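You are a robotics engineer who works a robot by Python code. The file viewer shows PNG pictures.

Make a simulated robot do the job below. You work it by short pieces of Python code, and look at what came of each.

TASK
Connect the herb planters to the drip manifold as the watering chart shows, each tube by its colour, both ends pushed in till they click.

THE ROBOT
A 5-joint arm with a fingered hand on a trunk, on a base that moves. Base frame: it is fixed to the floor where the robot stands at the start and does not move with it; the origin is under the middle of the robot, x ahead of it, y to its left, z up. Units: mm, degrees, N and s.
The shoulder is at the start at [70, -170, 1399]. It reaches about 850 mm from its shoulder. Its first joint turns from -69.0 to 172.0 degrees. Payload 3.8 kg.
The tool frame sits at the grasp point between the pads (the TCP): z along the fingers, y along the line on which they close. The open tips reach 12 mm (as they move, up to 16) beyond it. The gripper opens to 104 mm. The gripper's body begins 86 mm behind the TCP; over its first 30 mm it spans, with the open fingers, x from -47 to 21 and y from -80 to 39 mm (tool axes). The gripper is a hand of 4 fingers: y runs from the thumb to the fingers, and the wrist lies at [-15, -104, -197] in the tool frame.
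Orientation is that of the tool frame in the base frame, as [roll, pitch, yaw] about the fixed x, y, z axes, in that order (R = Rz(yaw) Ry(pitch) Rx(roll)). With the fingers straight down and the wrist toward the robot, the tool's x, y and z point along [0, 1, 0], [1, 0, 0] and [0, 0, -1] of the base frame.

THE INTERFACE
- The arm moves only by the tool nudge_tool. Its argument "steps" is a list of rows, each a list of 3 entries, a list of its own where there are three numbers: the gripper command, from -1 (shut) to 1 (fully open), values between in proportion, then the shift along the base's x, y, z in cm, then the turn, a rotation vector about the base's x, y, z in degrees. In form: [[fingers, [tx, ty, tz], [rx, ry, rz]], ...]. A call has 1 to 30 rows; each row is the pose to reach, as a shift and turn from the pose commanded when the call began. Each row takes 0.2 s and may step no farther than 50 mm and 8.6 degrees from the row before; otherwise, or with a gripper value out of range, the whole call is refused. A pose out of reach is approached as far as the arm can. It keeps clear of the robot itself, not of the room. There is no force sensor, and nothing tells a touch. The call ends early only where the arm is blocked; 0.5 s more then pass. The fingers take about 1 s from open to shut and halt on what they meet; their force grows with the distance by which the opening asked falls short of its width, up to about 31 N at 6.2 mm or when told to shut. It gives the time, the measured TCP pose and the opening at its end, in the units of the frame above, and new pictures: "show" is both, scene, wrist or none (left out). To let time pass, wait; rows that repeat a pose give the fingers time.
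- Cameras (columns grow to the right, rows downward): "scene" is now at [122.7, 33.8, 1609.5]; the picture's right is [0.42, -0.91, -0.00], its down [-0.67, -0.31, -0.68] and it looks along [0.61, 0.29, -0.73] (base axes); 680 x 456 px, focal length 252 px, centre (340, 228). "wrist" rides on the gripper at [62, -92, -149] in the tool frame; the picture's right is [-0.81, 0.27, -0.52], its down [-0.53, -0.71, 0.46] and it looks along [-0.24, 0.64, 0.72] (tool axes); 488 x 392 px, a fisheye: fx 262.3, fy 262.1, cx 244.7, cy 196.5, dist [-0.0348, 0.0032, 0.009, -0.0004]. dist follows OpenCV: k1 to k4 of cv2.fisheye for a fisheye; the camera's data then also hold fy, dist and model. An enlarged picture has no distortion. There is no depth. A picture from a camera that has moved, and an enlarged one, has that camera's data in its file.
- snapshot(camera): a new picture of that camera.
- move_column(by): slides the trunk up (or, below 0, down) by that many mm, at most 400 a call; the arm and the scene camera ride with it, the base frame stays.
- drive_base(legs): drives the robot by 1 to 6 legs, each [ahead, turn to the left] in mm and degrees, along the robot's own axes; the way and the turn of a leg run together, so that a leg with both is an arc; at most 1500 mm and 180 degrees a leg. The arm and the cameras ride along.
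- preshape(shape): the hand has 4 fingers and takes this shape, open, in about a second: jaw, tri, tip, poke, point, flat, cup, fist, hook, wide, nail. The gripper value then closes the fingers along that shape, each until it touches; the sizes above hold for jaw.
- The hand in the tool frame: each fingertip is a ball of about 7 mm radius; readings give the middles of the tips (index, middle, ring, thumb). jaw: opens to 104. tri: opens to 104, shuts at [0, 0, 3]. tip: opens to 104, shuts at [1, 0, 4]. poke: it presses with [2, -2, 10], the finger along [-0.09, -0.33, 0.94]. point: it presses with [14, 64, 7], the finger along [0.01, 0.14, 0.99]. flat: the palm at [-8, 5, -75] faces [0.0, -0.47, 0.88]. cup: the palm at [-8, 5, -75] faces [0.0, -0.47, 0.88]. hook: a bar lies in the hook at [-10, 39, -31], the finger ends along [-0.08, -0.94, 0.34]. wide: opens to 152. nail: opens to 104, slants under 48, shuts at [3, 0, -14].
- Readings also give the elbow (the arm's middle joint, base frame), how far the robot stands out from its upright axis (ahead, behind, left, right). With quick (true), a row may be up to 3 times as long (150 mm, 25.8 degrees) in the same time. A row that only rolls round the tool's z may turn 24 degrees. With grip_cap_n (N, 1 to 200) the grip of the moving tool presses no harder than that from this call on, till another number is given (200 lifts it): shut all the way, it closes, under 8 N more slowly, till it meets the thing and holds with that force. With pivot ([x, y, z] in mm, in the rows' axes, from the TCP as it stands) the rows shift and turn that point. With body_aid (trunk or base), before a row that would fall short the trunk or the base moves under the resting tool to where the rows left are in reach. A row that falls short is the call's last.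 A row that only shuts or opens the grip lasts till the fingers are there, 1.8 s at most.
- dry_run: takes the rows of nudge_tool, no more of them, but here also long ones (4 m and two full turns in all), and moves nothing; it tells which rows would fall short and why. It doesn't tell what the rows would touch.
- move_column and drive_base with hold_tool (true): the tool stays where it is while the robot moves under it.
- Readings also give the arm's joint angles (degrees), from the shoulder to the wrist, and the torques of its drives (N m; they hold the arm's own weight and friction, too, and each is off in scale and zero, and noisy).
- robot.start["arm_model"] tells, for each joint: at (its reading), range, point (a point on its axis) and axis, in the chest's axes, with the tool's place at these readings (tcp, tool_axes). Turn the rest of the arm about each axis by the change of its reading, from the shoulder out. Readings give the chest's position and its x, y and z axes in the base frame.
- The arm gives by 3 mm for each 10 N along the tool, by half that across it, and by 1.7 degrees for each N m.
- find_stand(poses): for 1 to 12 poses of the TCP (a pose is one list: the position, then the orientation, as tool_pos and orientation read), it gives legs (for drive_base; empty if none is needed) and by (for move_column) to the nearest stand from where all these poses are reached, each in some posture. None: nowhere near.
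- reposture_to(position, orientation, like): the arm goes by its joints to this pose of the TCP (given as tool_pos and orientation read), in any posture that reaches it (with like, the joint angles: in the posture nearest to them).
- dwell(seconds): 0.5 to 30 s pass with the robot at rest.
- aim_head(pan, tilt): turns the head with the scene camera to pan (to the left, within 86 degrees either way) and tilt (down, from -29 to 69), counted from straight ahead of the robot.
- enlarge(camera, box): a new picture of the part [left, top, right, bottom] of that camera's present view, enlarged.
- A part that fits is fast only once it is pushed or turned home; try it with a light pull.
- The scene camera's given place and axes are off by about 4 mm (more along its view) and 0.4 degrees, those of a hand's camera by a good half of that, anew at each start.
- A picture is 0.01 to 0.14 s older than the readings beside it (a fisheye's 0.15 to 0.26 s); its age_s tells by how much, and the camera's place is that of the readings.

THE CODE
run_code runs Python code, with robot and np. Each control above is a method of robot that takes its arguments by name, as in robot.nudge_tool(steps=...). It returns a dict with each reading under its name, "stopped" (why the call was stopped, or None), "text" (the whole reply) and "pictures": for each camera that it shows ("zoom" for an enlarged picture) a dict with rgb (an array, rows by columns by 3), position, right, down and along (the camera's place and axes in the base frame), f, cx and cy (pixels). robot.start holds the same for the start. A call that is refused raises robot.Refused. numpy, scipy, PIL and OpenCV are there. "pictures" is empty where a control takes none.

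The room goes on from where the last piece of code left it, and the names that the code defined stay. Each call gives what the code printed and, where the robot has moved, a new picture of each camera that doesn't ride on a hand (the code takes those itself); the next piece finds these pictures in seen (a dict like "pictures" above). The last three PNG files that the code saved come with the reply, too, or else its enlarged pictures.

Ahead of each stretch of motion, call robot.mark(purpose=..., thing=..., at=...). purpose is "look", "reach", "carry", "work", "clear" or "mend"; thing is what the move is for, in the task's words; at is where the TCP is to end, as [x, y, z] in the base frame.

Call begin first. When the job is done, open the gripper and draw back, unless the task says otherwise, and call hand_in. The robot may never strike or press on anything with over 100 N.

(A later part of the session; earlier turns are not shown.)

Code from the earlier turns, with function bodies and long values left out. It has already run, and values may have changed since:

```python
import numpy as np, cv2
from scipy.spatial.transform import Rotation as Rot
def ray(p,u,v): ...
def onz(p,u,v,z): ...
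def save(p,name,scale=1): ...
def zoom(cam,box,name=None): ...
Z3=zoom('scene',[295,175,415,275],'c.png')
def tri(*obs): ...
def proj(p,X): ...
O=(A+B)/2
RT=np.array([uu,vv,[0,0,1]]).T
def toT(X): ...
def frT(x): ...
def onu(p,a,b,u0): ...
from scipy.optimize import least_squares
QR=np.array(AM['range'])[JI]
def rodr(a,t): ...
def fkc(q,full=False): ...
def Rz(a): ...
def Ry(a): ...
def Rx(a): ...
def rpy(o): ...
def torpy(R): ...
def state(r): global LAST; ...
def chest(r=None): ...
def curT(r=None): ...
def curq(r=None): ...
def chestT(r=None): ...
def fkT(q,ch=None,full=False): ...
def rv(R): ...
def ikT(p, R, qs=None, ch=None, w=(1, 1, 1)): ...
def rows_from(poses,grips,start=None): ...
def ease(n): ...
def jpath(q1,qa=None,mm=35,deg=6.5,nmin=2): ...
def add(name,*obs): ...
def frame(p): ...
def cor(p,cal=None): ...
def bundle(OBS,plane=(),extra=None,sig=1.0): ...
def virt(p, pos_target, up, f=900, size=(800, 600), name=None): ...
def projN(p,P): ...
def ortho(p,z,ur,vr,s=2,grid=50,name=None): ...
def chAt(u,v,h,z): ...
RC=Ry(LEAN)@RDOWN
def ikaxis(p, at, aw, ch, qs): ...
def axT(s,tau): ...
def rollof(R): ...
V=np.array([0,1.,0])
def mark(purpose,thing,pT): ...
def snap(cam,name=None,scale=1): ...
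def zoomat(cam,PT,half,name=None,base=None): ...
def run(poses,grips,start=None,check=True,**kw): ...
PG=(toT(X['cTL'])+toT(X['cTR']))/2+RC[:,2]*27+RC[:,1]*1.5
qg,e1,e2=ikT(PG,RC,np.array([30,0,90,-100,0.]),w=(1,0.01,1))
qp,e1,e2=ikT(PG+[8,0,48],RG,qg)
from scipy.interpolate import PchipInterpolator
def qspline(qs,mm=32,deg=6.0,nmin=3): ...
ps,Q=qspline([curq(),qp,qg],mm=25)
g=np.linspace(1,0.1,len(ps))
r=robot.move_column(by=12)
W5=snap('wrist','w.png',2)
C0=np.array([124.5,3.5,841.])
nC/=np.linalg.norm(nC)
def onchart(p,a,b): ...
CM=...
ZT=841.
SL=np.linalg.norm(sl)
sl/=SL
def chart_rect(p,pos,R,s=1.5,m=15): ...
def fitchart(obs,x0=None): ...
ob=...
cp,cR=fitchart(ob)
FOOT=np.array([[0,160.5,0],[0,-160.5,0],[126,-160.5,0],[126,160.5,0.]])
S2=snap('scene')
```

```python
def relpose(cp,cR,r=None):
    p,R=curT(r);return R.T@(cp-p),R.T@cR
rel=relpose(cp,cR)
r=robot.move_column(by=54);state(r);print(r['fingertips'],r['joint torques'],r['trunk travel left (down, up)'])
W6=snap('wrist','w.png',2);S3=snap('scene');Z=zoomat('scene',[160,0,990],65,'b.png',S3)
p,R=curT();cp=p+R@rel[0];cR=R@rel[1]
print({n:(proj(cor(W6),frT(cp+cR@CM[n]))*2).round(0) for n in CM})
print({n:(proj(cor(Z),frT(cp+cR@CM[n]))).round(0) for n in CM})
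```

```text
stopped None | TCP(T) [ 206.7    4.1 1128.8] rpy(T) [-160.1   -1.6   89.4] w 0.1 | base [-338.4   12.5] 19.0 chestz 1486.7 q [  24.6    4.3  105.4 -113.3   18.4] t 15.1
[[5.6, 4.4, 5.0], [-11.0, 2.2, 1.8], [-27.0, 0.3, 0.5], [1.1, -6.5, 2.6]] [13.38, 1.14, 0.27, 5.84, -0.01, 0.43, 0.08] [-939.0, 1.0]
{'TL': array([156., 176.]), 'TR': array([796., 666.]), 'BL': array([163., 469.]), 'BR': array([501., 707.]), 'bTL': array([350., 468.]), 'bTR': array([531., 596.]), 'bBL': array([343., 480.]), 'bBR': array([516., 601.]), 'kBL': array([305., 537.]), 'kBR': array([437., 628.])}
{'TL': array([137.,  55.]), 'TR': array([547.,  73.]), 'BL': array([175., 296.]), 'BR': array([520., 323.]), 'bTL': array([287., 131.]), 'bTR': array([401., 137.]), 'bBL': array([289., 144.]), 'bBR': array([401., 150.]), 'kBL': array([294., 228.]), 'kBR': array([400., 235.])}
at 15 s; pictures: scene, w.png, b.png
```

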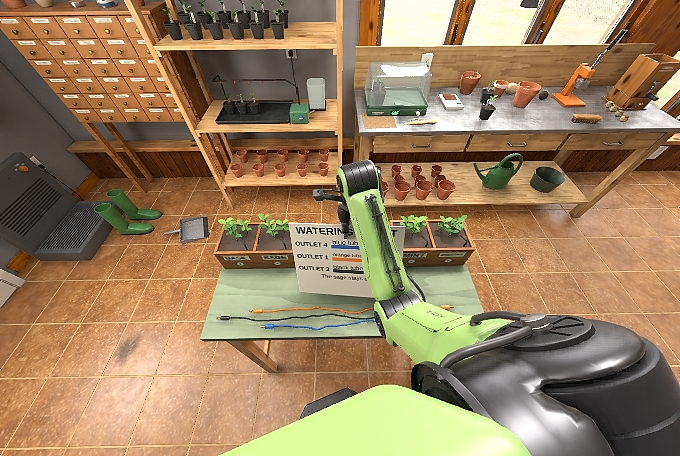

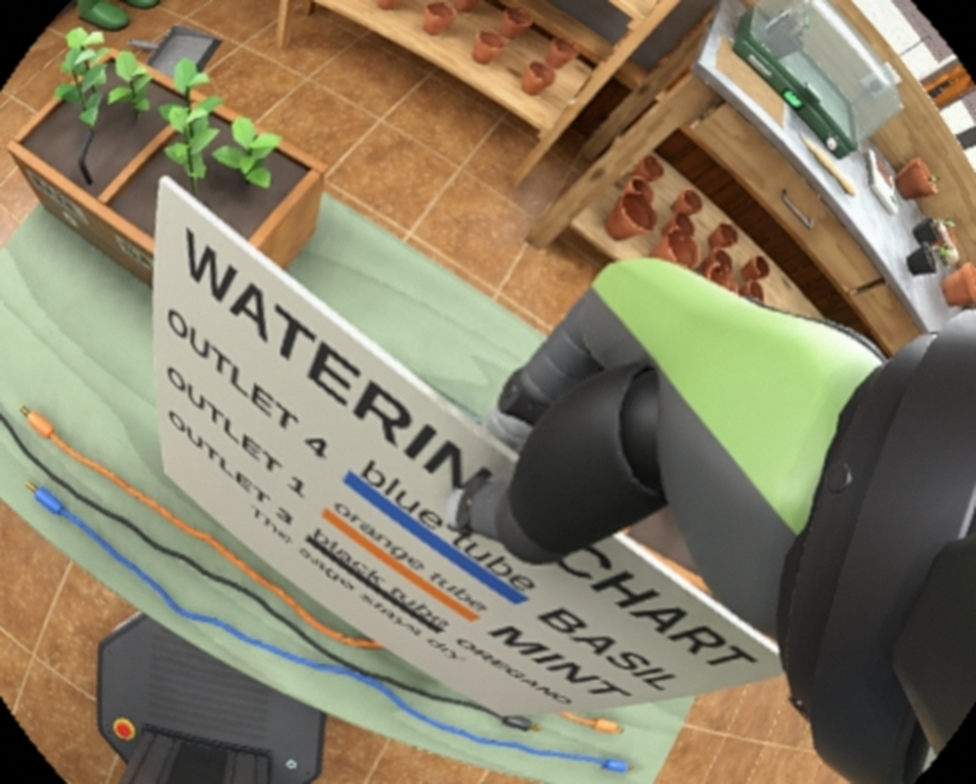

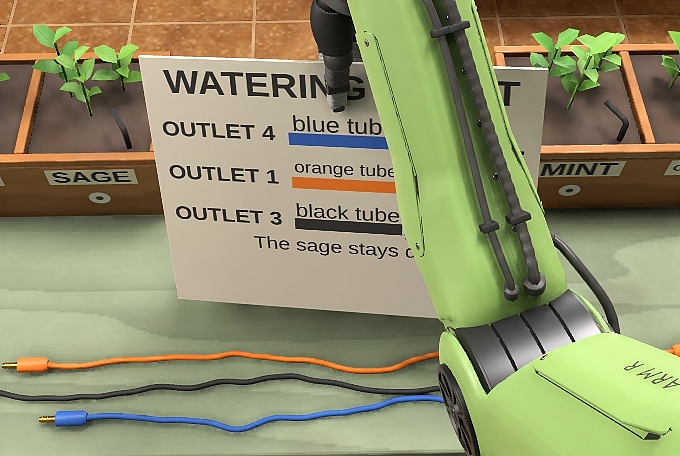

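```python
ob=[(W6,n,a/2-.25,b/2-.25) for n,a,b in [('TL',161,179),('BL',164,470),('BR',502,714),('bTL',350,471),('bBL',343,481),('bTR',530,598),('bBR',523,606)]]+[(Z,'TL',139,56),(Z,'TR',547,69),(Z,'BL',178,298),(Z,'bTL',288.5,132),(Z,'bBL',290,145),(Z,'kBL',295,229)]
cp,cR=fitchart(ob);print(FOOT@cR.T+cp)
rel=relpose(cp,cR);print(rel[0],rv(rel[1]@RC))
def chart_of(p,R): return p+R@rel[0],R@rel[1]
def ikchart(cpos,ch,qs,cRd=np.eye(3),w=(1,1,1)):
    mid=np.array([63,0,0.])
    def f(q):
        a,B=chart_of(*fkT(q,ch));return np.r_[(a+B@mid-cpos-cRd@mid)*5,rv(B@cRd.T)*np.array(w)]
    s=least_squares(f,np.clip(qs,QR[:,0]+.6,QR[:,1]-.6),bounds=(QR[:,0]+.3,QR[:,1]-.3));return s.x,s.fun[:3]/5,s.fun[3:]/np.array(w)
c,C=chestT();print(c,rv(C))
for (du,dh) in [(0,0),(0,-5),(0,-10),(30,-10),(30,-13)]:
  print(du,dh)
  for cpos,z in (([150,2,940],1487),([230,2,940],1487),([314,2,940],1487),([314,2,843],1390)):
    print('  ',cpos,*ikchart(np.array(cpos,float),(np.array([c[0]+du,c[1]+du*.25,z]),Rz(dh)@C),curq()))
```

```text
chart [115.1  -4.2 911.9  -5.2   2.7  -8. ] res 2.354700506484619
[[ 137.1  154.   896.9]
 [  93.  -162.5  926.8]
 [ 217.7 -180.3  921.8]
 [ 261.7  136.2  891.8]]
[-15.3 -12.4 234.8] [ 2.6 -3.8  9.4]
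[-336.5   10.8 1486.7] [ 0.   0.  18.9]
0 0
   [150, 2, 940] [  29.     2.8  104.7 -112.9   11.5] [-0.  0. -0.] [-4.8 -1.4 -1. ]
   [230, 2, 940] [  40.2    4.4   83.1 -102.9   10.4] [-0.  0. -0.] [-6.1 -1.5 -1.4]
   [314, 2, 940] [ 57.1   5.7  49.  -86.3   8.5] [0. 0. 0.] [-6.7 -0.9 -1.6]
   [314, 2, 843] [ 57.1   5.7  49.  -86.3   8.5] [0. 0. 0.] [-6.7 -0.9 -1.6]
0 -5
   [150, 2, 940] [  31.1   -1.6  100.8 -111.1    8. ] [-0.  0.  0.] [-2.4 -0.6 -0.5]
   [230, 2, 940] [  42.6   -0.1   78.6 -100.5    7.6] [-0.  0.  0.] [-3.8 -0.9 -0.9]
   [314, 2, 940] [ 60.4   1.2  42.4 -82.3   6.8] [-0.  0. -0.] [-4.7 -0.9 -1.2]
   [314, 2, 843] [ 60.4   1.2  42.4 -82.3   6.8] [-0.  0. -0.] [-4.7 -0.9 -1.2]
0 -10
   [150, 2, 940] [  32.9   -5.9   96.6 -109.2    4.7] [-0.  0.  0.] [-0. -0. -0.]
   [230, 2, 940] [ 45.   -4.4  73.5 -98.    5.1] [-0.  0.  0.] [-1.6 -0.4 -0.4]
   [314, 2, 940] [ 64.6  -3.3  33.4 -77.1   5.4] [-0.  0.  0.] [-3.2 -1.  -0.9]
   [314, 2, 843] [ 64.6  -3.3  33.4 -77.1   5.4] [-0.  0.  0.] [-3.2 -1.  -0.9]
30 -10
   [150, 2, 940] [  28.7   -5.9  104.5 -112.8    4.3] [ 0. -0. -0.] [0.1 0.  0. ]
   [230, 2, 940] [  40.    -4.4   83.5 -102.9    4.7] [-0.  0.  0.] [-1.5 -0.4 -0.3]
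   [314, 2, 940] [ 55.4  -3.2  52.6 -87.4   4.9] [-0.  0.  0.] [-3.  -0.8 -0.8]
   [314, 2, 843] [ 55.4  -3.2  52.6 -87.4   4.9] [-0.  0.  0.] [-3.  -0.8 -0.8]
30 -13
   [150, 2, 940] [  29.7   -8.4  102.1 -111.8    2.3] [ 0. -0. -0.] [1.5 0.3 0.3]
   [230, 2, 940] [  41.3   -7.    80.4 -101.5    3.1] [-0.  0.  0.] [-0.3 -0.1 -0.1]
   [314, 2, 940] [ 57.6  -5.8  47.8 -84.9   3.9] [-0.  0.  0.] [-2.  -0.6 -0.5]
   [314, 2, 843] [ 57.6  -5.8  47.8 -84.9   3.9] [-0.  0.  0.] [-2.  -0.6 -0.5]
at 15 s; pictures: none, as the robot has not moved
```

```python
r=robot.drive_base(legs=[[10,-14]],hold_tool=True);state(r);print(r['text'][:300])
cp,cR=chart_of(*curT());print(cp,rv(cR));print(FOOT@cR.T+cp)
W7=snap('wrist','w.png',2)
```

```text
stopped None | TCP(T) [ 206.7    1.7 1129.7] rpy(T) [-160.1   -1.8   89.5] w 0.1 | base [-336.7   10.1] 18.3 chestz 1486.7 q [  24.8    3.8  105.2 -113.2   17.9] t 16.1
time_s: 16.1
tool_pos: [714.6, 256.7, 1129.7]
orientation: [-160.1, -1.8, 114.6]
width: 0.1
shape: jaw
fingertips: [[5.6, 4.4, 5.0], [-11.5, 4.6, 2.6], [-27.0, 0.3, 0.5], [1.1, -6.5, 2.6]]
joint angles: [24.8, 3.8, 0.0, 105.2, 0.0, -113.2, 17.9]
joint torques: [13.27, 0.87, 0.54, 5.23, -0.02, 0.52, 
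[115.1  -6.  912.7] [-5.   2.7 -7.9]
[[ 136.8  152.3  898.3]
 [  93.3 -164.4  927.1]
 [ 218.  -182.   922.1]
 [ 261.5  134.7  893.2]]
at 16 s; pictures: scene, w.png
```

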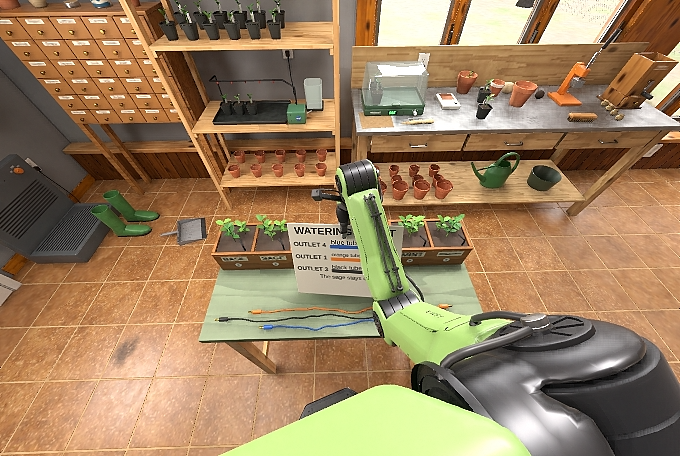

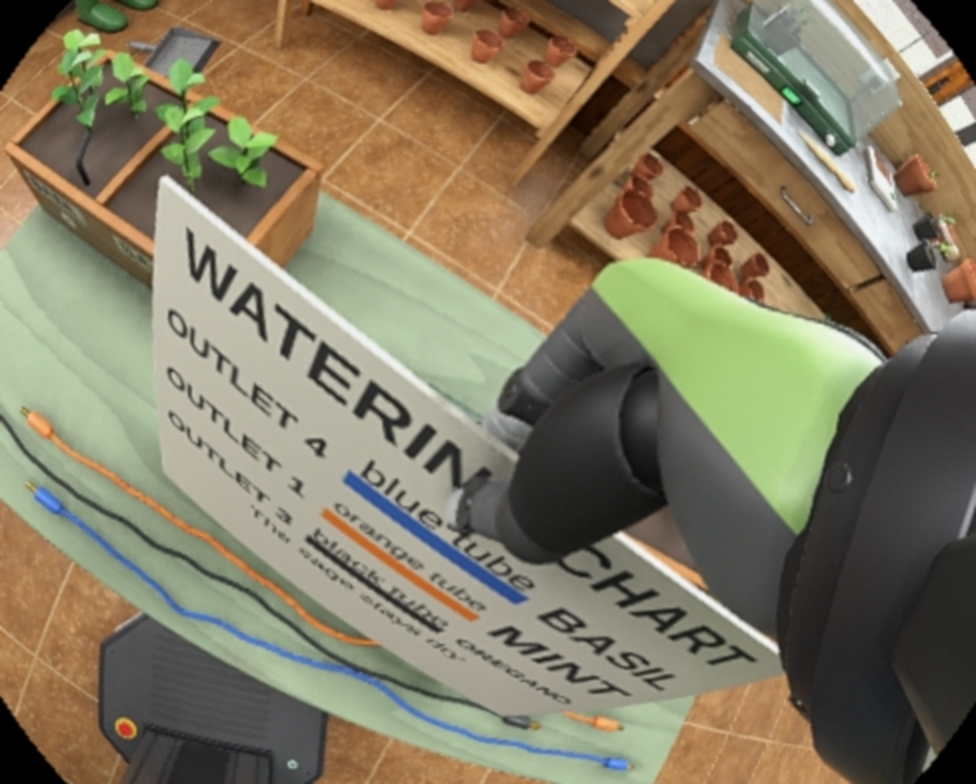

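```python
c,C=chestT()
DH=-15.5
b=toT([*LAST['robot x, y, heading'][:2],0])
ch2=(c.copy(),Rz(DH)@C)
q1,e1,e2=ikchart(np.array([122,3,944.]),ch2,curq());print(q1,e1,e2)
ps,Q=qspline([curq(),curq()+(q1-curq())*np.array([.8,.4,.8,.6,.4]),q1],mm=22,deg=3)
for p,R in ps:
    a,B=chart_of(p,R);print((FOOT@B.T+a)[[2,3]].ravel(),(FOOT@B.T+a)[:,2].min().round(0))
ch3=(c+Rz(DH)@C@np.array([35,0,0]),Rz(DH)@C)
for u in (160,230,314): print(*ikchart(np.array([u,2,944.]),ch3,q1))
```

```text
[  31.5  -11.6   98.6 -110.8    0.7] [ 0. -0. -0.] [3.4 0.8 0.7]
[ 223.4 -170.9  924.2  260.4  146.9  898.1] 898.0
[ 232.3 -157.7  926.1  260.7  161.3  903.7] 904.0
[ 242.1 -141.4  928.3  259.5  178.6  910.3] 910.0
[ 251.2 -122.8  930.2  255.6  197.9  917.1] 917.0
[ 257.9 -103.   931.   247.8  217.7  923. ] 923.0
[262.7 -82.4 931.1 237.3 237.6 928.4] 928.0
[266.8 -61.3 931.5 225.9 257.1 934.1] 931.0
[269.9 -40.7 932.  214.1 275.3 939.6] 932.0
[271.9 -21.8 932.6 202.5 291.4 944.8] 933.0
[272.9  -5.7 933.2 192.2 304.6 949.2] 933.0
[273.3   6.3 933.7 184.2 314.1 952.5] 934.0
[  31.9  -11.3   98.1 -110.5    0.6] [ 0. -0. -0.] [3.1 0.7 0.6]
[  42.3  -10.1   78.5 -101.1    1.8] [ 0. -0. -0.] [1.4 0.4 0.3]
[ 59.4  -9.   44.5 -83.6   3.3] [-0.  0.  0.] [-0.9 -0.3 -0.2]
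at 16 s; pictures: none, as the robot has not moved
```

```python
ps,Q=qspline([curq(),curq()+(q1-curq())*np.array([.35,.35,.3,.3,.75]),q1],mm=24,deg=4)
ok=True
for p,R in ps:
    a,B=chart_of(p,R);F=FOOT@B.T+a;print(F[[2,3]].ravel(),F[:,2].min().round(0))
    if F[3,1]>165 and F[3,0]>250: ok=False
if ok:
    r=run(ps,-1,fkT(curq()))
    if r:
        cp,cR=chart_of(*curT());print(FOOT@cR.T+cp)
        r=robot.drive_base(legs=[[0,DH],[30,0]]);state(r)
        cp,cR=chart_of(*curT());print(cp,rv(cR));print(FOOT@cR.T+cp)
        W7=snap('wrist','w.png',2)
```

```text
[ 224.6 -175.5  924.2  253.   142.9  894.8] 895.0
[ 235.3 -166.9  925.8  244.2  152.7  896.3] 896.0
[ 247.  -153.7  927.3  234.5  165.8  898.9] 899.0
[ 257.  -135.6  928.3  225.6  182.9  903.3] 903.0
[ 263.5 -113.2  928.6  218.4  204.1  909.9] 910.0
[268.5 -87.8 929.  210.9 227.8 917.8] 918.0
[272.  -60.9 929.8 203.1 252.6 926.8] 927.0
[273.8 -34.6 930.9 195.7 276.7 936.3] 931.0
[274.  -11.4 932.4 189.2 298.  945.3] 932.0
[273.3   6.3 933.7 184.2 314.1 952.5] 934.0
stopped None | TCP(T) [ 191.8  136.5 1162.1] rpy(T) [-162.6  -10.2  113.7] w 0.1 | base [-336.7   10.1] 18.3 chestz 1486.7 q [  31.4  -11.6   98.5 -110.6    0.9] t 19.2
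[[ 62.6 279.4 952.3]
 [151.5 -28.5 932.7]
 [272.5   6.6 930.6]
 [183.7 314.4 950.2]]
stopped None | TCP(T) [ 234.5   -9.5 1162.8] rpy(T) [-162.7  -10.2   97.9] w 0.1 | base [-306.4   11.8] 2.6 chestz 1487.4 q [  31.4  -11.6   98.5 -110.7    0.9] t 21.6
[150.3   3.1 943. ] [3.5 0.9 0.3]
[[ 149.5  163.3  952.9]
 [ 151.1 -157.1  933.2]
 [ 277.1 -156.4  931.4]
 [ 275.5  164.   951. ]]
at 22 s; pictures: scene, w.png
```

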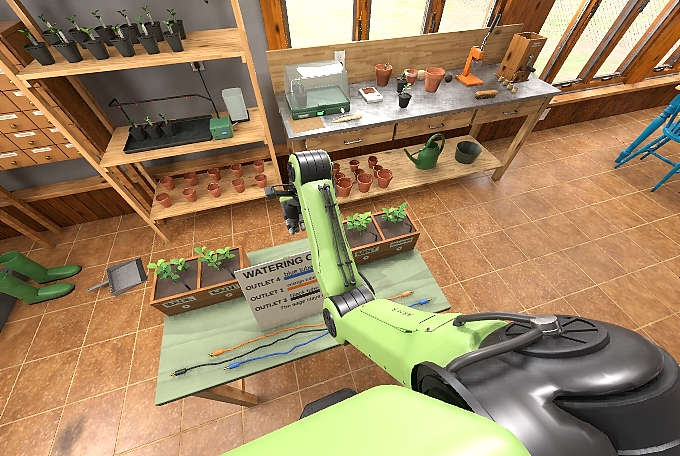

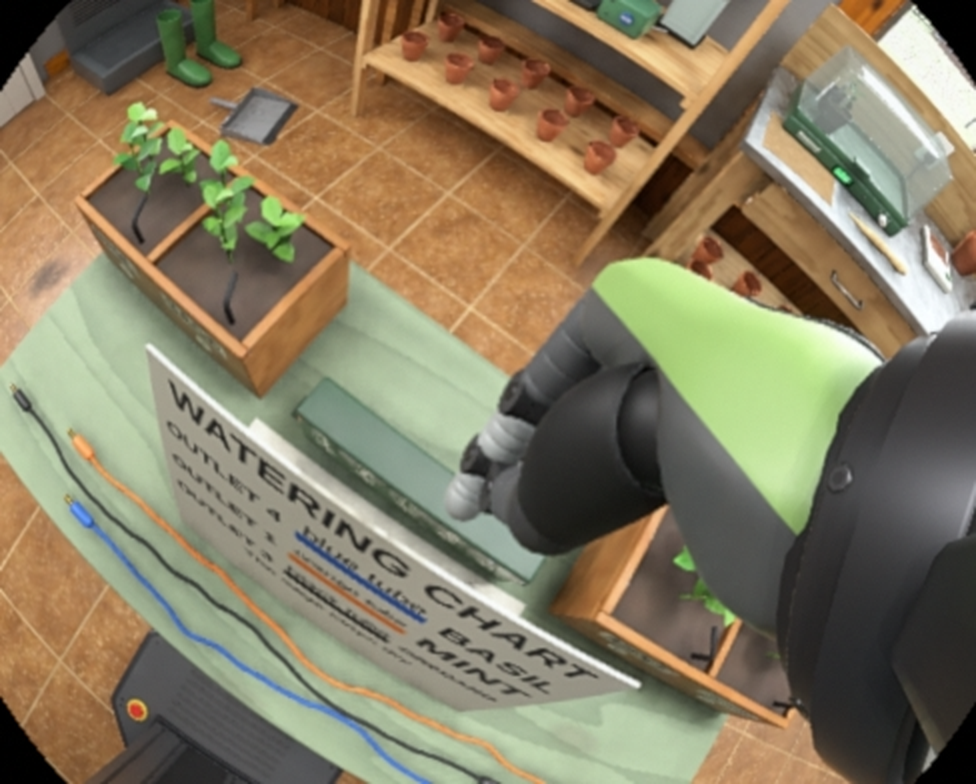

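```python
print(LAST['fingertips'],LAST['joint torques'])
S4=snap('scene');Za=zoomat('scene',[160,0,930],55,'a.png',S4)
Zb=zoomat('wrist',[200,0,950],130,'b.png',W7)
ob=[(W7,n,a/2-.25,b/2-.25) for n,a,b in [('TL',146,348),('TR',638,687),('BL',183,527),('BR',466,709),('bTL',297,532),('bTR',427,615)]]
cp,cR=fitchart(ob);print(FOOT@cR.T+cp)
ortho(W7,ZT+3,(0,330),(-470,470),1.2,name='c.png');
```

```text
[[4.8, -7.2, -1.3], [-13.1, 7.6, 4.3], [-26.1, -2.8, -1.3], [-4.1, 3.3, -1.8]] [13.89, -2.7, 0.26, 4.39, 0.08, 0.51, 0.07]
chart [120.2   1.7 840.7  -1.1   0.1   2. ] res 1.7136988619392923
[[ 114.7  162.1  837.7]
 [ 125.7 -158.7  843.8]
 [ 251.7 -154.3  843.5]
 [ 240.6  166.4  837.4]]
at 22 s; pictures: a.png, b.png, c.png
```

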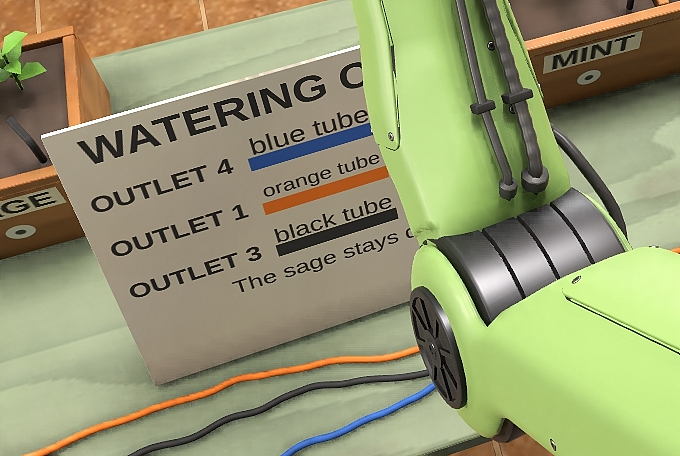

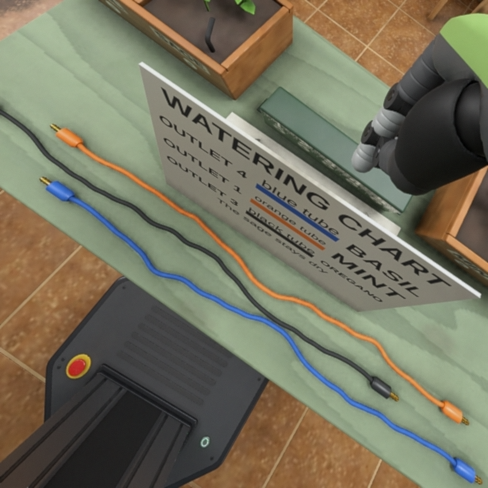

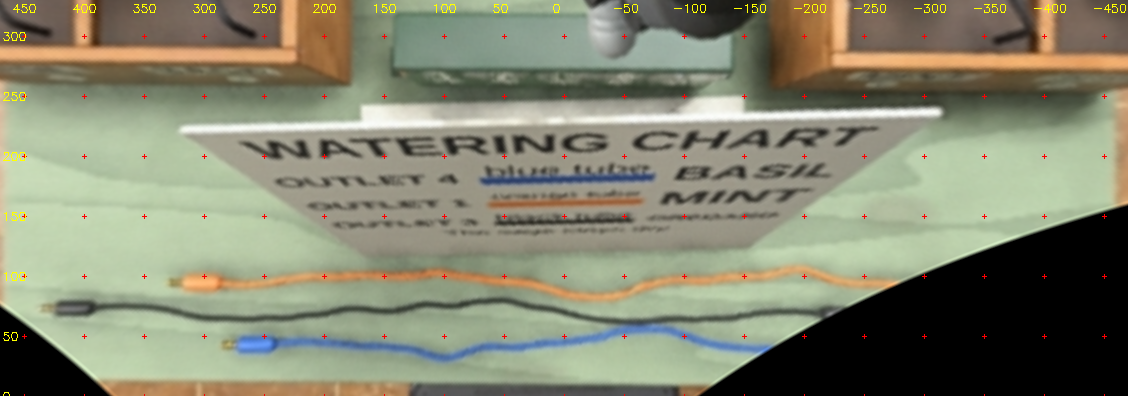

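```python
mark('mend','watering chart',[200,2,1135])
r=robot.preshape(shape='tri');state(r);print(r['fingertips'])
def legs_to(u,v,h):
    b=LAST['robot x, y, heading'];c,C=chestT();h0=np.degrees(np.arctan2(C[1,0],C[0,0]))
    p=c[:2];d=np.array([u,v])-p;a=np.degrees(np.arctan2(d[1],d[0]));L=np.linalg.norm(d)
    w=lambda x:(x+180)%360-180
    f=[[0,w(a-h0)],[L,0],[0,w(h-a)]];bk=[[0,w(a+180-h0)],[-L,0],[0,w(h-a-180)]]
    cost=lambda l:sum(abs(x[1]) for x in l)
    return [[round(float(x),1) for x in l] for l in (f if cost(f)<=cost(bk) else bk)]
l=legs_to(-298,159,0);print(l)
r=robot.drive_base(legs=l);state(r)
print(chestT()[0],rv(chestT()[1]))
```

```text
stopped None | TCP(T) [ 235.    -9.2 1162.6] rpy(T) [-162.7  -10.2   97.9] w 98.1 | base [-306.5   11.8] 2.6 chestz 1484.9 q [  31.4  -11.6   98.5 -110.7    0.9] t 22.5
[[8.0, 52.2, 5.5], [-10.1, 53.5, 5.1], [-24.4, -8.8, -52.7], [-0.3, -54.9, 2.9]]
[[0.0, 84.1], [147.9, 0.0], [0.0, -86.8]]
stopped None | TCP(T) [ 241.6  121.7 1161.5] rpy(T) [-162.7  -10.1   96. ] w 98.8 | base [-299.6  159.1] 0.9 chestz 1485.4 q [  31.4  -11.6   98.4 -110.6    0.9] t 31.2
[-299.1  159.7 1485.4] [-0.   0.   0.9]
at 31 s; pictures: scene
```

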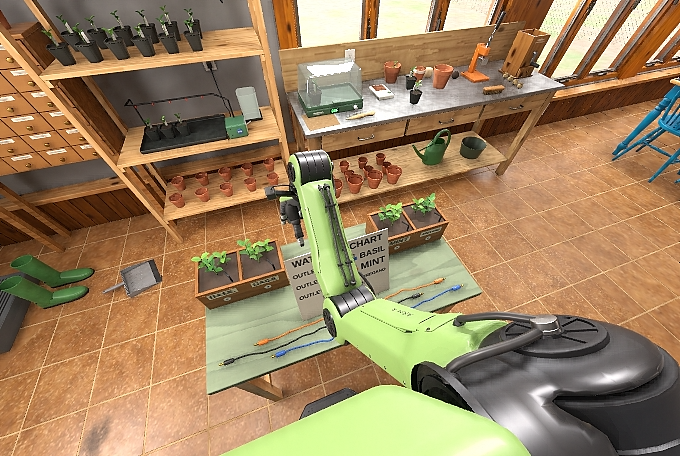

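```python
W8=snap('wrist','w.png',2);S5=snap('scene');Zc=zoomat('scene',[160,0,960],55,'a.png',S5)
print({n:(proj(cor(W8),frT(cp+cR@CM[n]))*2).round(0) for n in CM})
print({n:(proj(cor(Zc),frT(cp+cR@CM[n]))).round(0) for n in CM})
```

```text
{'TL': array([314., 519.]), 'TR': array([771., 745.]), 'BL': array([287., 619.]), 'BR': array([570., 761.]), 'bTL': array([473., 660.]), 'bTR': array([594., 715.]), 'bBL': array([466., 662.]), 'bBR': array([584., 716.]), 'kBL': array([425., 676.]), 'kBR': array([525., 723.])}
{'TL': array([ 80., 163.]), 'TR': array([512.,  21.]), 'BL': array([166., 407.]), 'BR': array([524., 269.]), 'bTL': array([265., 179.]), 'bTR': array([383., 138.]), 'bBL': array([268., 191.]), 'bBR': array([386., 150.]), 'kBL': array([287., 275.]), 'kBR': array([398., 235.])}
at 31 s; pictures: w.png, a.png
```

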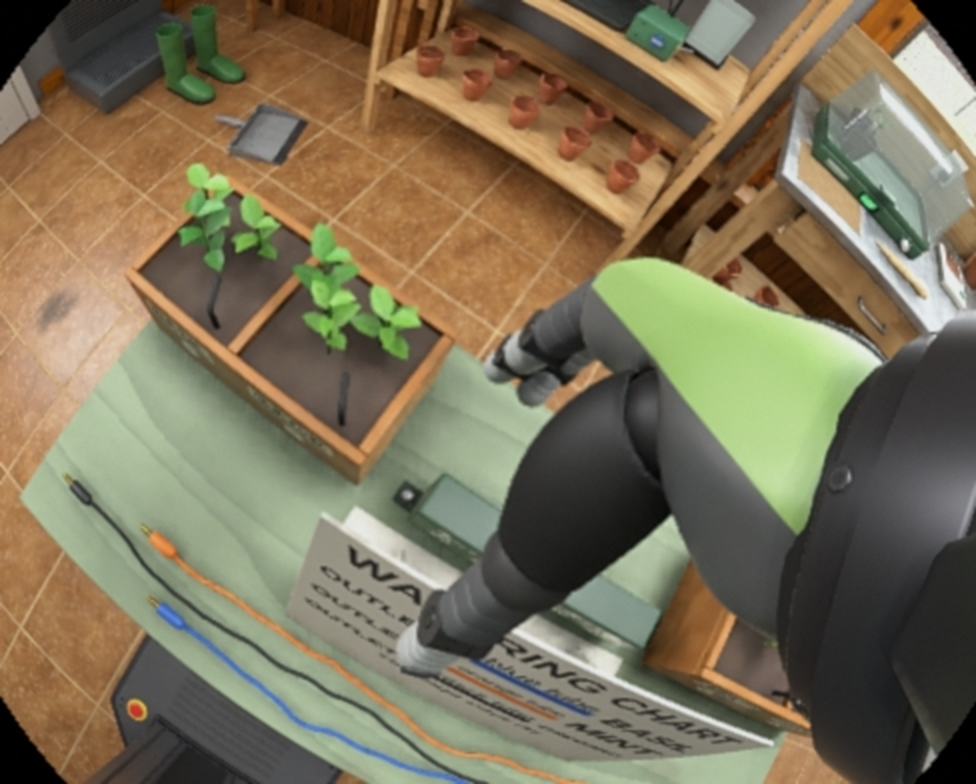

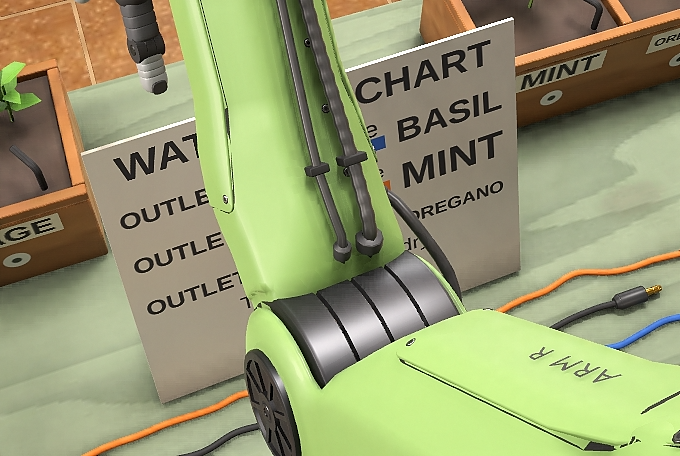

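```python
ob=[(W8,n,a/2-.25,b/2-.25) for n,a,b in [('TL',321,517),('TR',771,745),('BL',287,613),('BR',569,763)]]+[(Zc,'TL',81,154),(Zc,'TR',513,20),(Zc,'BL',162,404),(Zc,'BR',520,271)]+[(W7,n,a/2-.25,b/2-.25) for n,a,b in [('TL',146,348),('TR',638,687),('BL',183,527),('BR',466,709)]]
cp,cR=fitchart(ob)
yaw=rv(cR)[2];cR=Rz(yaw);cp[2]=ZT
RG=cR@RC;PG=cp+cR@np.array([88.5,0,247.5])+RG[:,2]*30+RG[:,1]*1.5;print(PG)
c,C=chestT()
for z in (1400,1410,1420):
    ch=(np.array([c[0],c[1],z]),C)
    qg,e1,e2=ikT(PG,RG,np.array([30,0,90,-100,0.]),ch,w=(1,0.01,1));print(z,qg,e1,e2)
```

```text
chart [121.3   4.1 842.4  -0.2   0.2   1.6] res 3.539473899281461
[ 200.9    6.3 1059.8]
1400 [  23.9    0.6  110.6 -115.    -1.5] [ 0.  0. -0.] [-2.6 -1.2 -0.1]
1410 [  24.3    0.6  107.8 -115.    -1.4] [ 0.  0. -0.] [-0.1 -1.1 -0. ]
1420 [  23.4    0.6  106.9 -113.3   -1.4] [-0.  0. -0.] [ 0.  -1.1  0. ]
at 31 s; pictures: none, as the robot has not moved
```

```python
ch=(np.array([c[0],c[1],1414.]),C)
qg,e1,e2=ikT(PG,RG,np.array([30,0,90,-100,0.]),ch,w=(1,0.01,1));print(qg,e2)
mark('mend','watering chart',PG)
ps,Q=qspline([curq(),qg],mm=30)
r=run(ps,np.linspace(1,0.45,len(ps)),fkT(curq()))
dz=PG[2]-curT()[0][2];print(dz)
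r=robot.move_column(by=float(dz));state(r);print(r['fingertips'])
W9=snap('wrist','a.png',2)
```

```text
[  24.     0.6  107.4 -114.4   -1.4] [ 0.  -1.1  0. ]
stopped None | TCP(T) [ 200.3    4.2 1132.9] rpy(T) [-159.9    1.2   91.8] w 75.0 | base [-299.6  159.1] 1.0 chestz 1485.4 q [  24.1    0.9  107.3 -114.4   -1.4] t 33.5
-73.10066368911839
stopped None | TCP(T) [ 200.5    4.2 1060.9] rpy(T) [-160.     1.2   91.9] w 75.0 | base [-299.6  159.1] 1.0 chestz 1416.2 q [  24.     0.8  107.2 -114.2   -1.4] t 35.0
[[8.7, 45.3, 4.1], [-8.8, 44.9, 4.3], [-25.4, -7.4, -55.0], [0.2, -45.6, 3.1]]
at 35 s; pictures: scene, a.png
```

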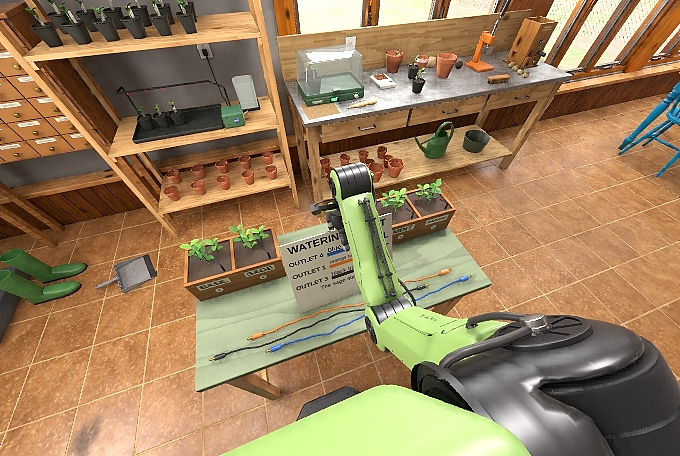

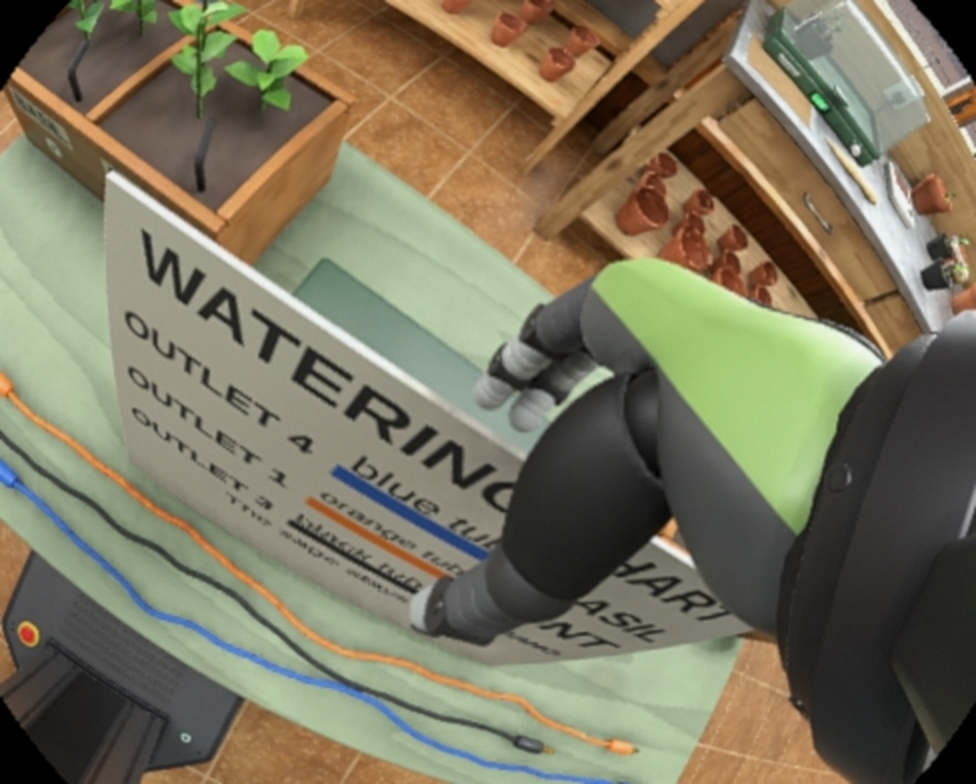

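```python
r=robot.nudge_tool(steps=[[-1,[0,0,0],[0,0,0]]],grip_cap_n=14);state(r);print(r['fingertips'],r['joint torques'])
mark('carry','watering chart',PG+[192,0,0])
r=robot.move_column(by=10);state(r);print(r['fingertips'],r['joint torques'])
W10=snap('wrist','w.png',2)
```

```text
stopped None | TCP(T) [ 202.2    5.3 1058.8] rpy(T) [-160.     1.1   91.9] w 0.1 | base [-299.6  159.1] 1.0 chestz 1416.2 q [  23.9    0.8  107.1 -114.    -1.4] t 38.7
[[8.5, 2.8, 3.8], [-9.6, 2.4, 3.1], [-25.2, -7.0, -62.5], [0.5, -10.6, 2.9]] [13.31, 0.41, 0.38, 4.75, -0.05, 0.41, 0.12]
stopped None | TCP(T) [ 201.6    4.9 1069.6] rpy(T) [-160.     1.1   91.9] w 0.1 | base [-299.6  159.1] 1.0 chestz 1422.4 q [  24.2    0.8  107.6 -114.7   -1.4] t 39.5
[[8.7, 3.1, 3.5], [-9.6, 2.4, 3.1], [-24.9, -4.6, -66.4], [0.5, -10.6, 2.9]] [13.42, 1.38, 0.35, 5.24, 0.01, 0.31, 0.05]
at 40 s; pictures: scene, w.png
```

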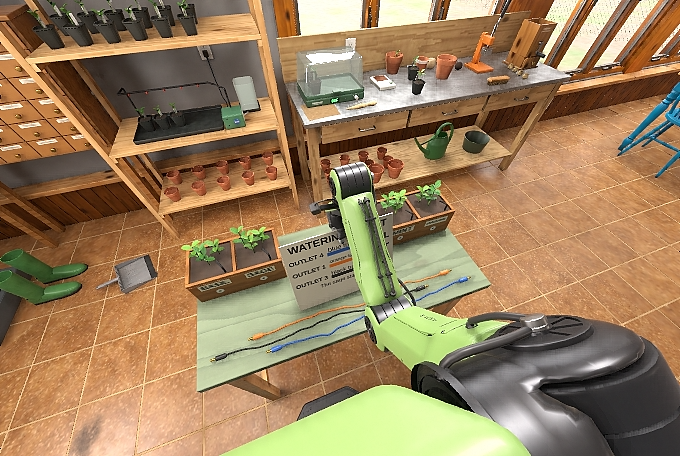

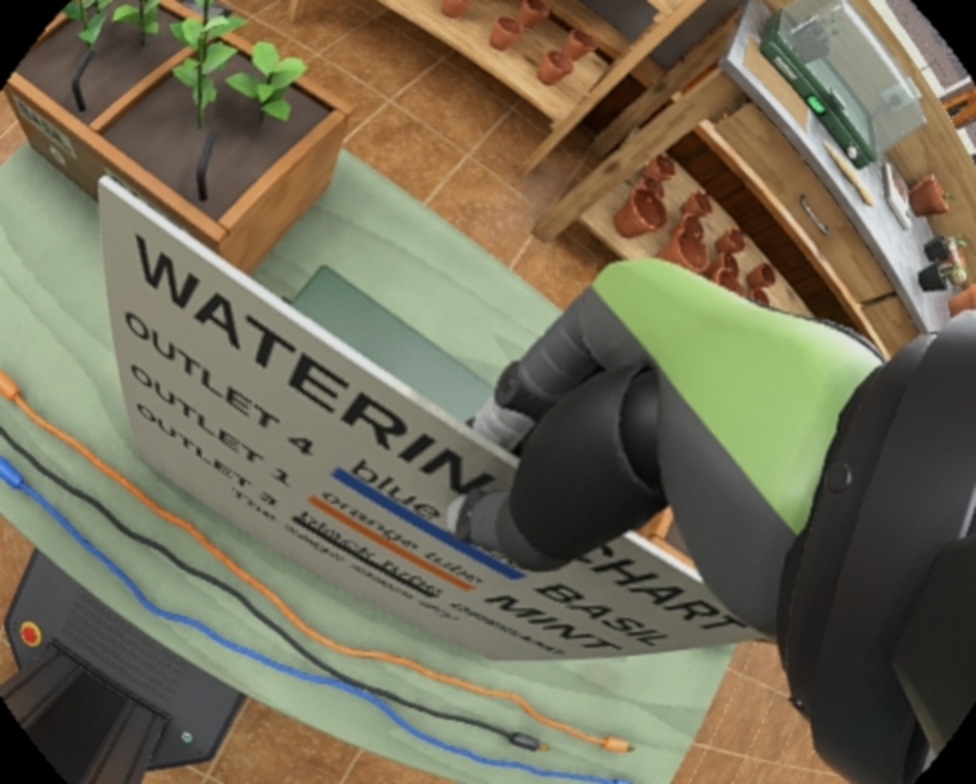

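```python
TEX=chart_rect(Z3,C0,np.eye(3),s=1.5,m=0).astype(np.float32)
def chartfit_img(pics,cp,cR,mask_fn=None):
    # photometric fit of the chart's face in stored pictures
    from scipy.ndimage import gaussian_filter,map_coordinates
    s=1.5;a=np.arange(SL,0,-1/s);b=np.arange(160.5,-160.5,-1/s);Bv,Av=np.meshgrid(b,a)
    P0=(Av[...,None]*sl+Bv[...,None]*V)[::3,::3]
    def hp(g,s1,s2): 
        return (gaussian_filter(g,s1)-gaussian_filter(g,s2))/(gaussian_filter(g,s2)+10)
    x=np.r_[cp,rv(cR)]
    for s1 in (3,1.5,0.8):
        T=hp(gaussian_filter(TEX.mean(2),1.5)[::3,::3],s1,6)
        def f(x):
            R=Rot.from_rotvec(np.radians(x[3:])).as_matrix();P=(P0@R.T+x[:3])@RT.T+O;out=[]
            for p in pics:
                m=projN(cor(p),P);g=map_coordinates(p['rgb'].mean(2),[m[...,1],m[...,0]],order=1,mode='nearest')
                out.append((hp(g,s1,6)-T)[4:-4,4:-4].ravel())
            return np.concatenate(out)
        x=least_squares(f,x,loss='cauchy',f_scale=0.05,diff_step=None,x_scale=[1,1,1,.3,.3,.3],max_nfev=40).x
    print('chart',x);return x[:3],Rot.from_rotvec(np.radians(x[3:])).as_matrix()
ob=[(W10,n,a/2-.25,b/2-.25) for n,a,b in [('TL',99,181),('BL',134,455),('BR',496,660),('bTL',337,467),('bBL',331,477),('bTR',527,574),('bBR',517,579)]]
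cp,cR=fitchart(ob);cp,cR=chartfit_img([W10],cp,cR);print(FOOT@cR.T+cp);rel=relpose(cp,cR)
r=robot.move_column(by=float(r['trunk travel left (down, up)'][1])-1);state(r);print(r['fingertips'])
W11=snap('wrist','w.png',2)
cp,cR=chartfit_img([W11],*chart_of(*curT()));print(FOOT@cR.T+cp)
save(np.hstack([chart_rect(Z3,C0,np.eye(3)),chart_rect(W11,cp,cR)]),'a.png')
```

```text
chart [126.4   3.4 849.4  -0.3  -2.    1.5] res 1.6350979361100144
chart [126.7   4.  849.   -0.4  -2.2   1. ]
[[ 123.8  164.4  848. ]
 [ 129.7 -156.5  850.1]
 [ 255.5 -154.2  854.9]
 [ 249.7  166.7  852.8]]
stopped None | TCP(T) [ 200.7    4.5 1133.1] rpy(T) [-160.     1.1   91.9] w 0.1 | base [-299.6  159.1] 1.0 chestz 1486.7 q [  24.1    0.8  107.6 -114.6   -1.4] t 40.8
[[8.7, 3.1, 3.5], [-9.6, 2.4, 3.1], [-24.9, -4.6, -66.4], [0.5, -10.6, 2.9]]
chart [129.1   3.6 912.2  -0.5  -2.6   1.1]
[[ 126.1  164.   910.7]
 [ 132.1 -156.9  913.7]
 [ 257.9 -154.5  919.4]
 [ 252.   166.4  916.4]]
at 41 s; pictures: scene, w.png, a.png
```

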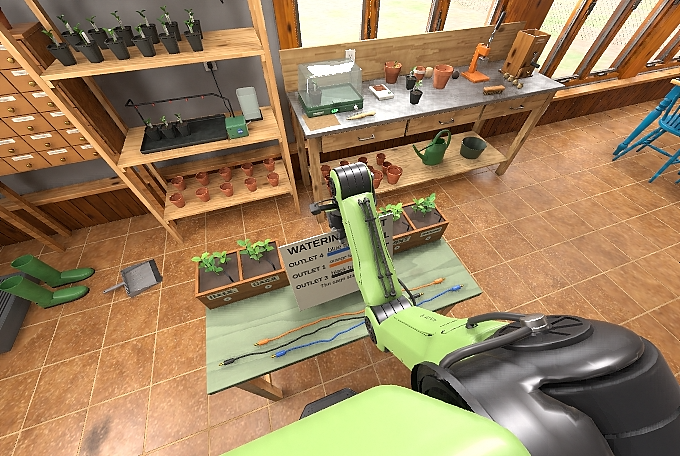

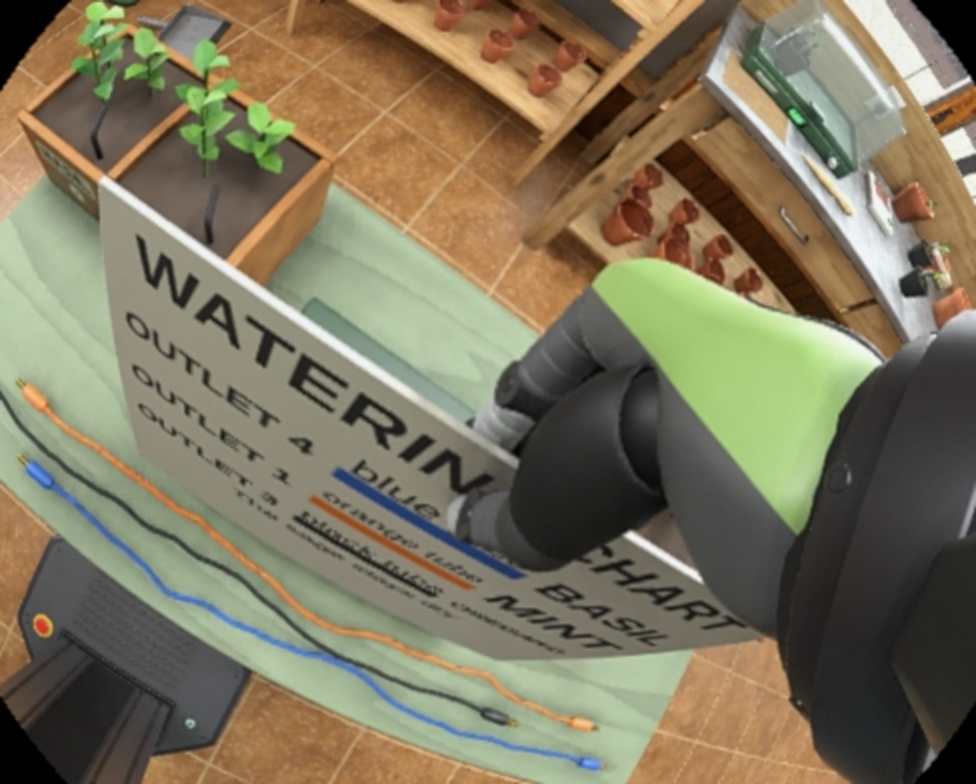

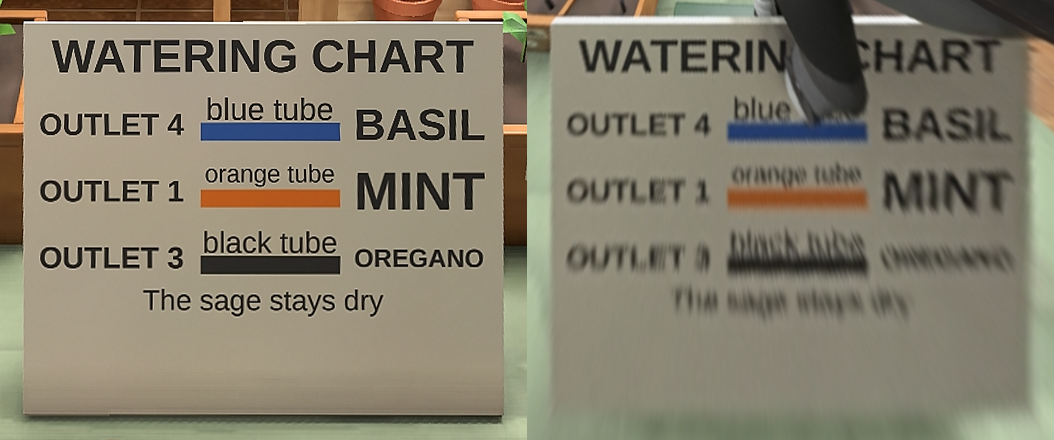

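```python
rel=relpose(cp,cR)
qs=[curq()]
for t in ([140,3,931],[180,2.5,938],[250,2.5,938],[313,2.5,934]):
    q,e1,e2=ikchart(np.array(t,float),chestT(),qs[-1]);qs.append(q);print(q,e2)
ps,Q=qspline(qs,mm=18,deg=3)
for p,R in ps:
    a,B=chart_of(p,R);F=FOOT@B.T+a;print(F[[0,2]].ravel())
r=run(ps,-1,fkT(curq()))
print(r['fingertips'])
W12=snap('wrist','w.png',2)
cp,cR=chartfit_img([W12],*chart_of(*curT()));print(FOOT@cR.T+cp)
```

```text
[  22.7    1.1  113.1 -114.7   -0.6] [-0.6 -6.7  0.3]
[  36.2    1.2   90.9 -112.7   -0.6] [-0.6  0.  -0.1]
[  47.6    1.2   68.4 -101.7   -0.8] [-0.4  0.  -0.1]
[ 63.4   1.2  35.1 -84.1  -1. ] [-0.2  0.  -0. ]
[ 131.6  164.   915.5  261.1 -155.4  928.8]
[ 138.1  163.4  920.4  265.1 -156.8  937.8]
[ 140.3  163.1  921.8  266.6 -157.2  940.1]
[ 144.4  163.1  922.6  270.7 -157.4  939.6]
[ 152.5  163.   924.7  278.8 -157.6  939. ]
[ 162.9  163.   928.4  289.  -157.8  938.9]
[ 173.2  163.   933.   299.  -158.   939.4]
[ 181.   163.1  936.7  306.6 -158.1  939.5]
[ 190.8  163.1  938.5  316.2 -158.1  939.5]
[ 204.7  163.1  938.7  330.1 -158.1  939.5]
[ 221.1  163.1  938.   346.6 -158.1  939.5]
[ 237.8  163.1  937.1  363.4 -158.1  939.4]
[ 252.9  163.1  936.7  378.5 -158.1  939.2]
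[ 267.   163.   936.3  392.6 -158.1  938.6]
[ 280.1  163.   935.7  405.8 -158.1  937.7]
[ 291.6  163.   934.9  417.3 -158.1  936.8]
[ 300.9  163.   934.2  426.7 -158.1  935.9]
[ 308.1  163.   933.7  433.8 -158.1  935.2]
[ 313.1  163.   933.3  438.9 -158.   934.7]
stopped None | TCP(T) [ 394.3    0.4 1151.4] rpy(T) [-157.2    0.8   90.9] w 0.1 | base [-299.6  159.1] 1.0 chestz 1486.7 q [ 63.5   1.2  34.9 -84.2  -1.1] t 45.0
[[8.7, 3.1, 3.5], [-9.6, 2.4, 3.1], [-24.9, -4.6, -66.4], [0.5, -10.6, 2.9]]
chart [323.6   2.2 930.1  -0.   -2.8   1. ]
[[ 320.9  162.7  929.9]
 [ 326.3 -158.3  930.3]
 [ 452.2 -156.1  936.3]
 [ 446.7  164.8  935.9]]
at 45 s; pictures: scene, w.png
```

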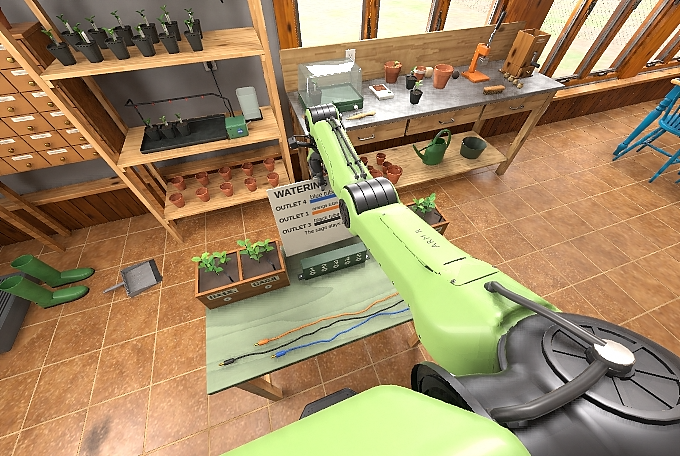

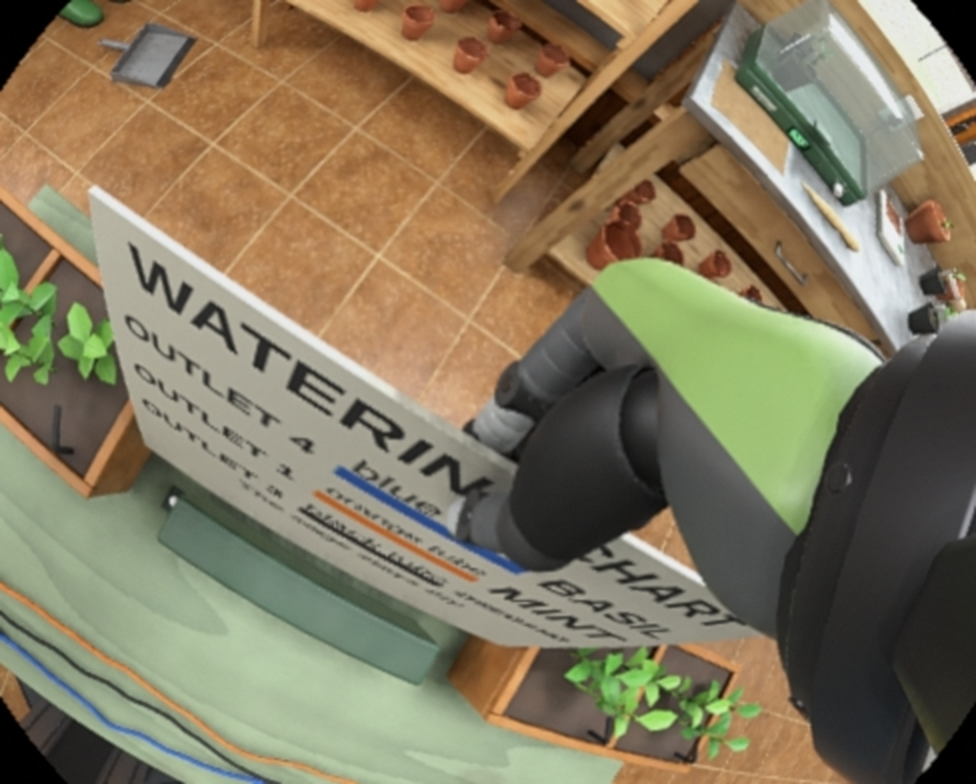

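```python
rel=relpose(cp,cR)
r=robot.move_column(by=-80);state(r)
W13=snap('wrist','w.png',2)
cp,cR=chartfit_img([W13],*chart_of(*curT()));print(FOOT@cR.T+cp);rel=relpose(cp,cR)
S6=snap('scene');Zm1=zoomat('scene',[262,3,880],30,'a.png',S6)
```

```text
stopped None | TCP(T) [ 395.8    0.9 1072.3] rpy(T) [-157.3    0.8   90.8] w 0.1 | base [-299.6  159.1] 1.0 chestz 1409.4 q [ 63.4   1.2  34.6 -83.6  -1.1] t 46.5
chart [322.3   1.6 852.1  -0.1  -2.3   1. ]
[[ 319.5  162.1  851.9]
 [ 325.  -158.9  852.4]
 [ 450.9 -156.7  857.5]
 [ 445.4  164.2  857.1]]
at 46 s; pictures: scene, w.png, a.png
```

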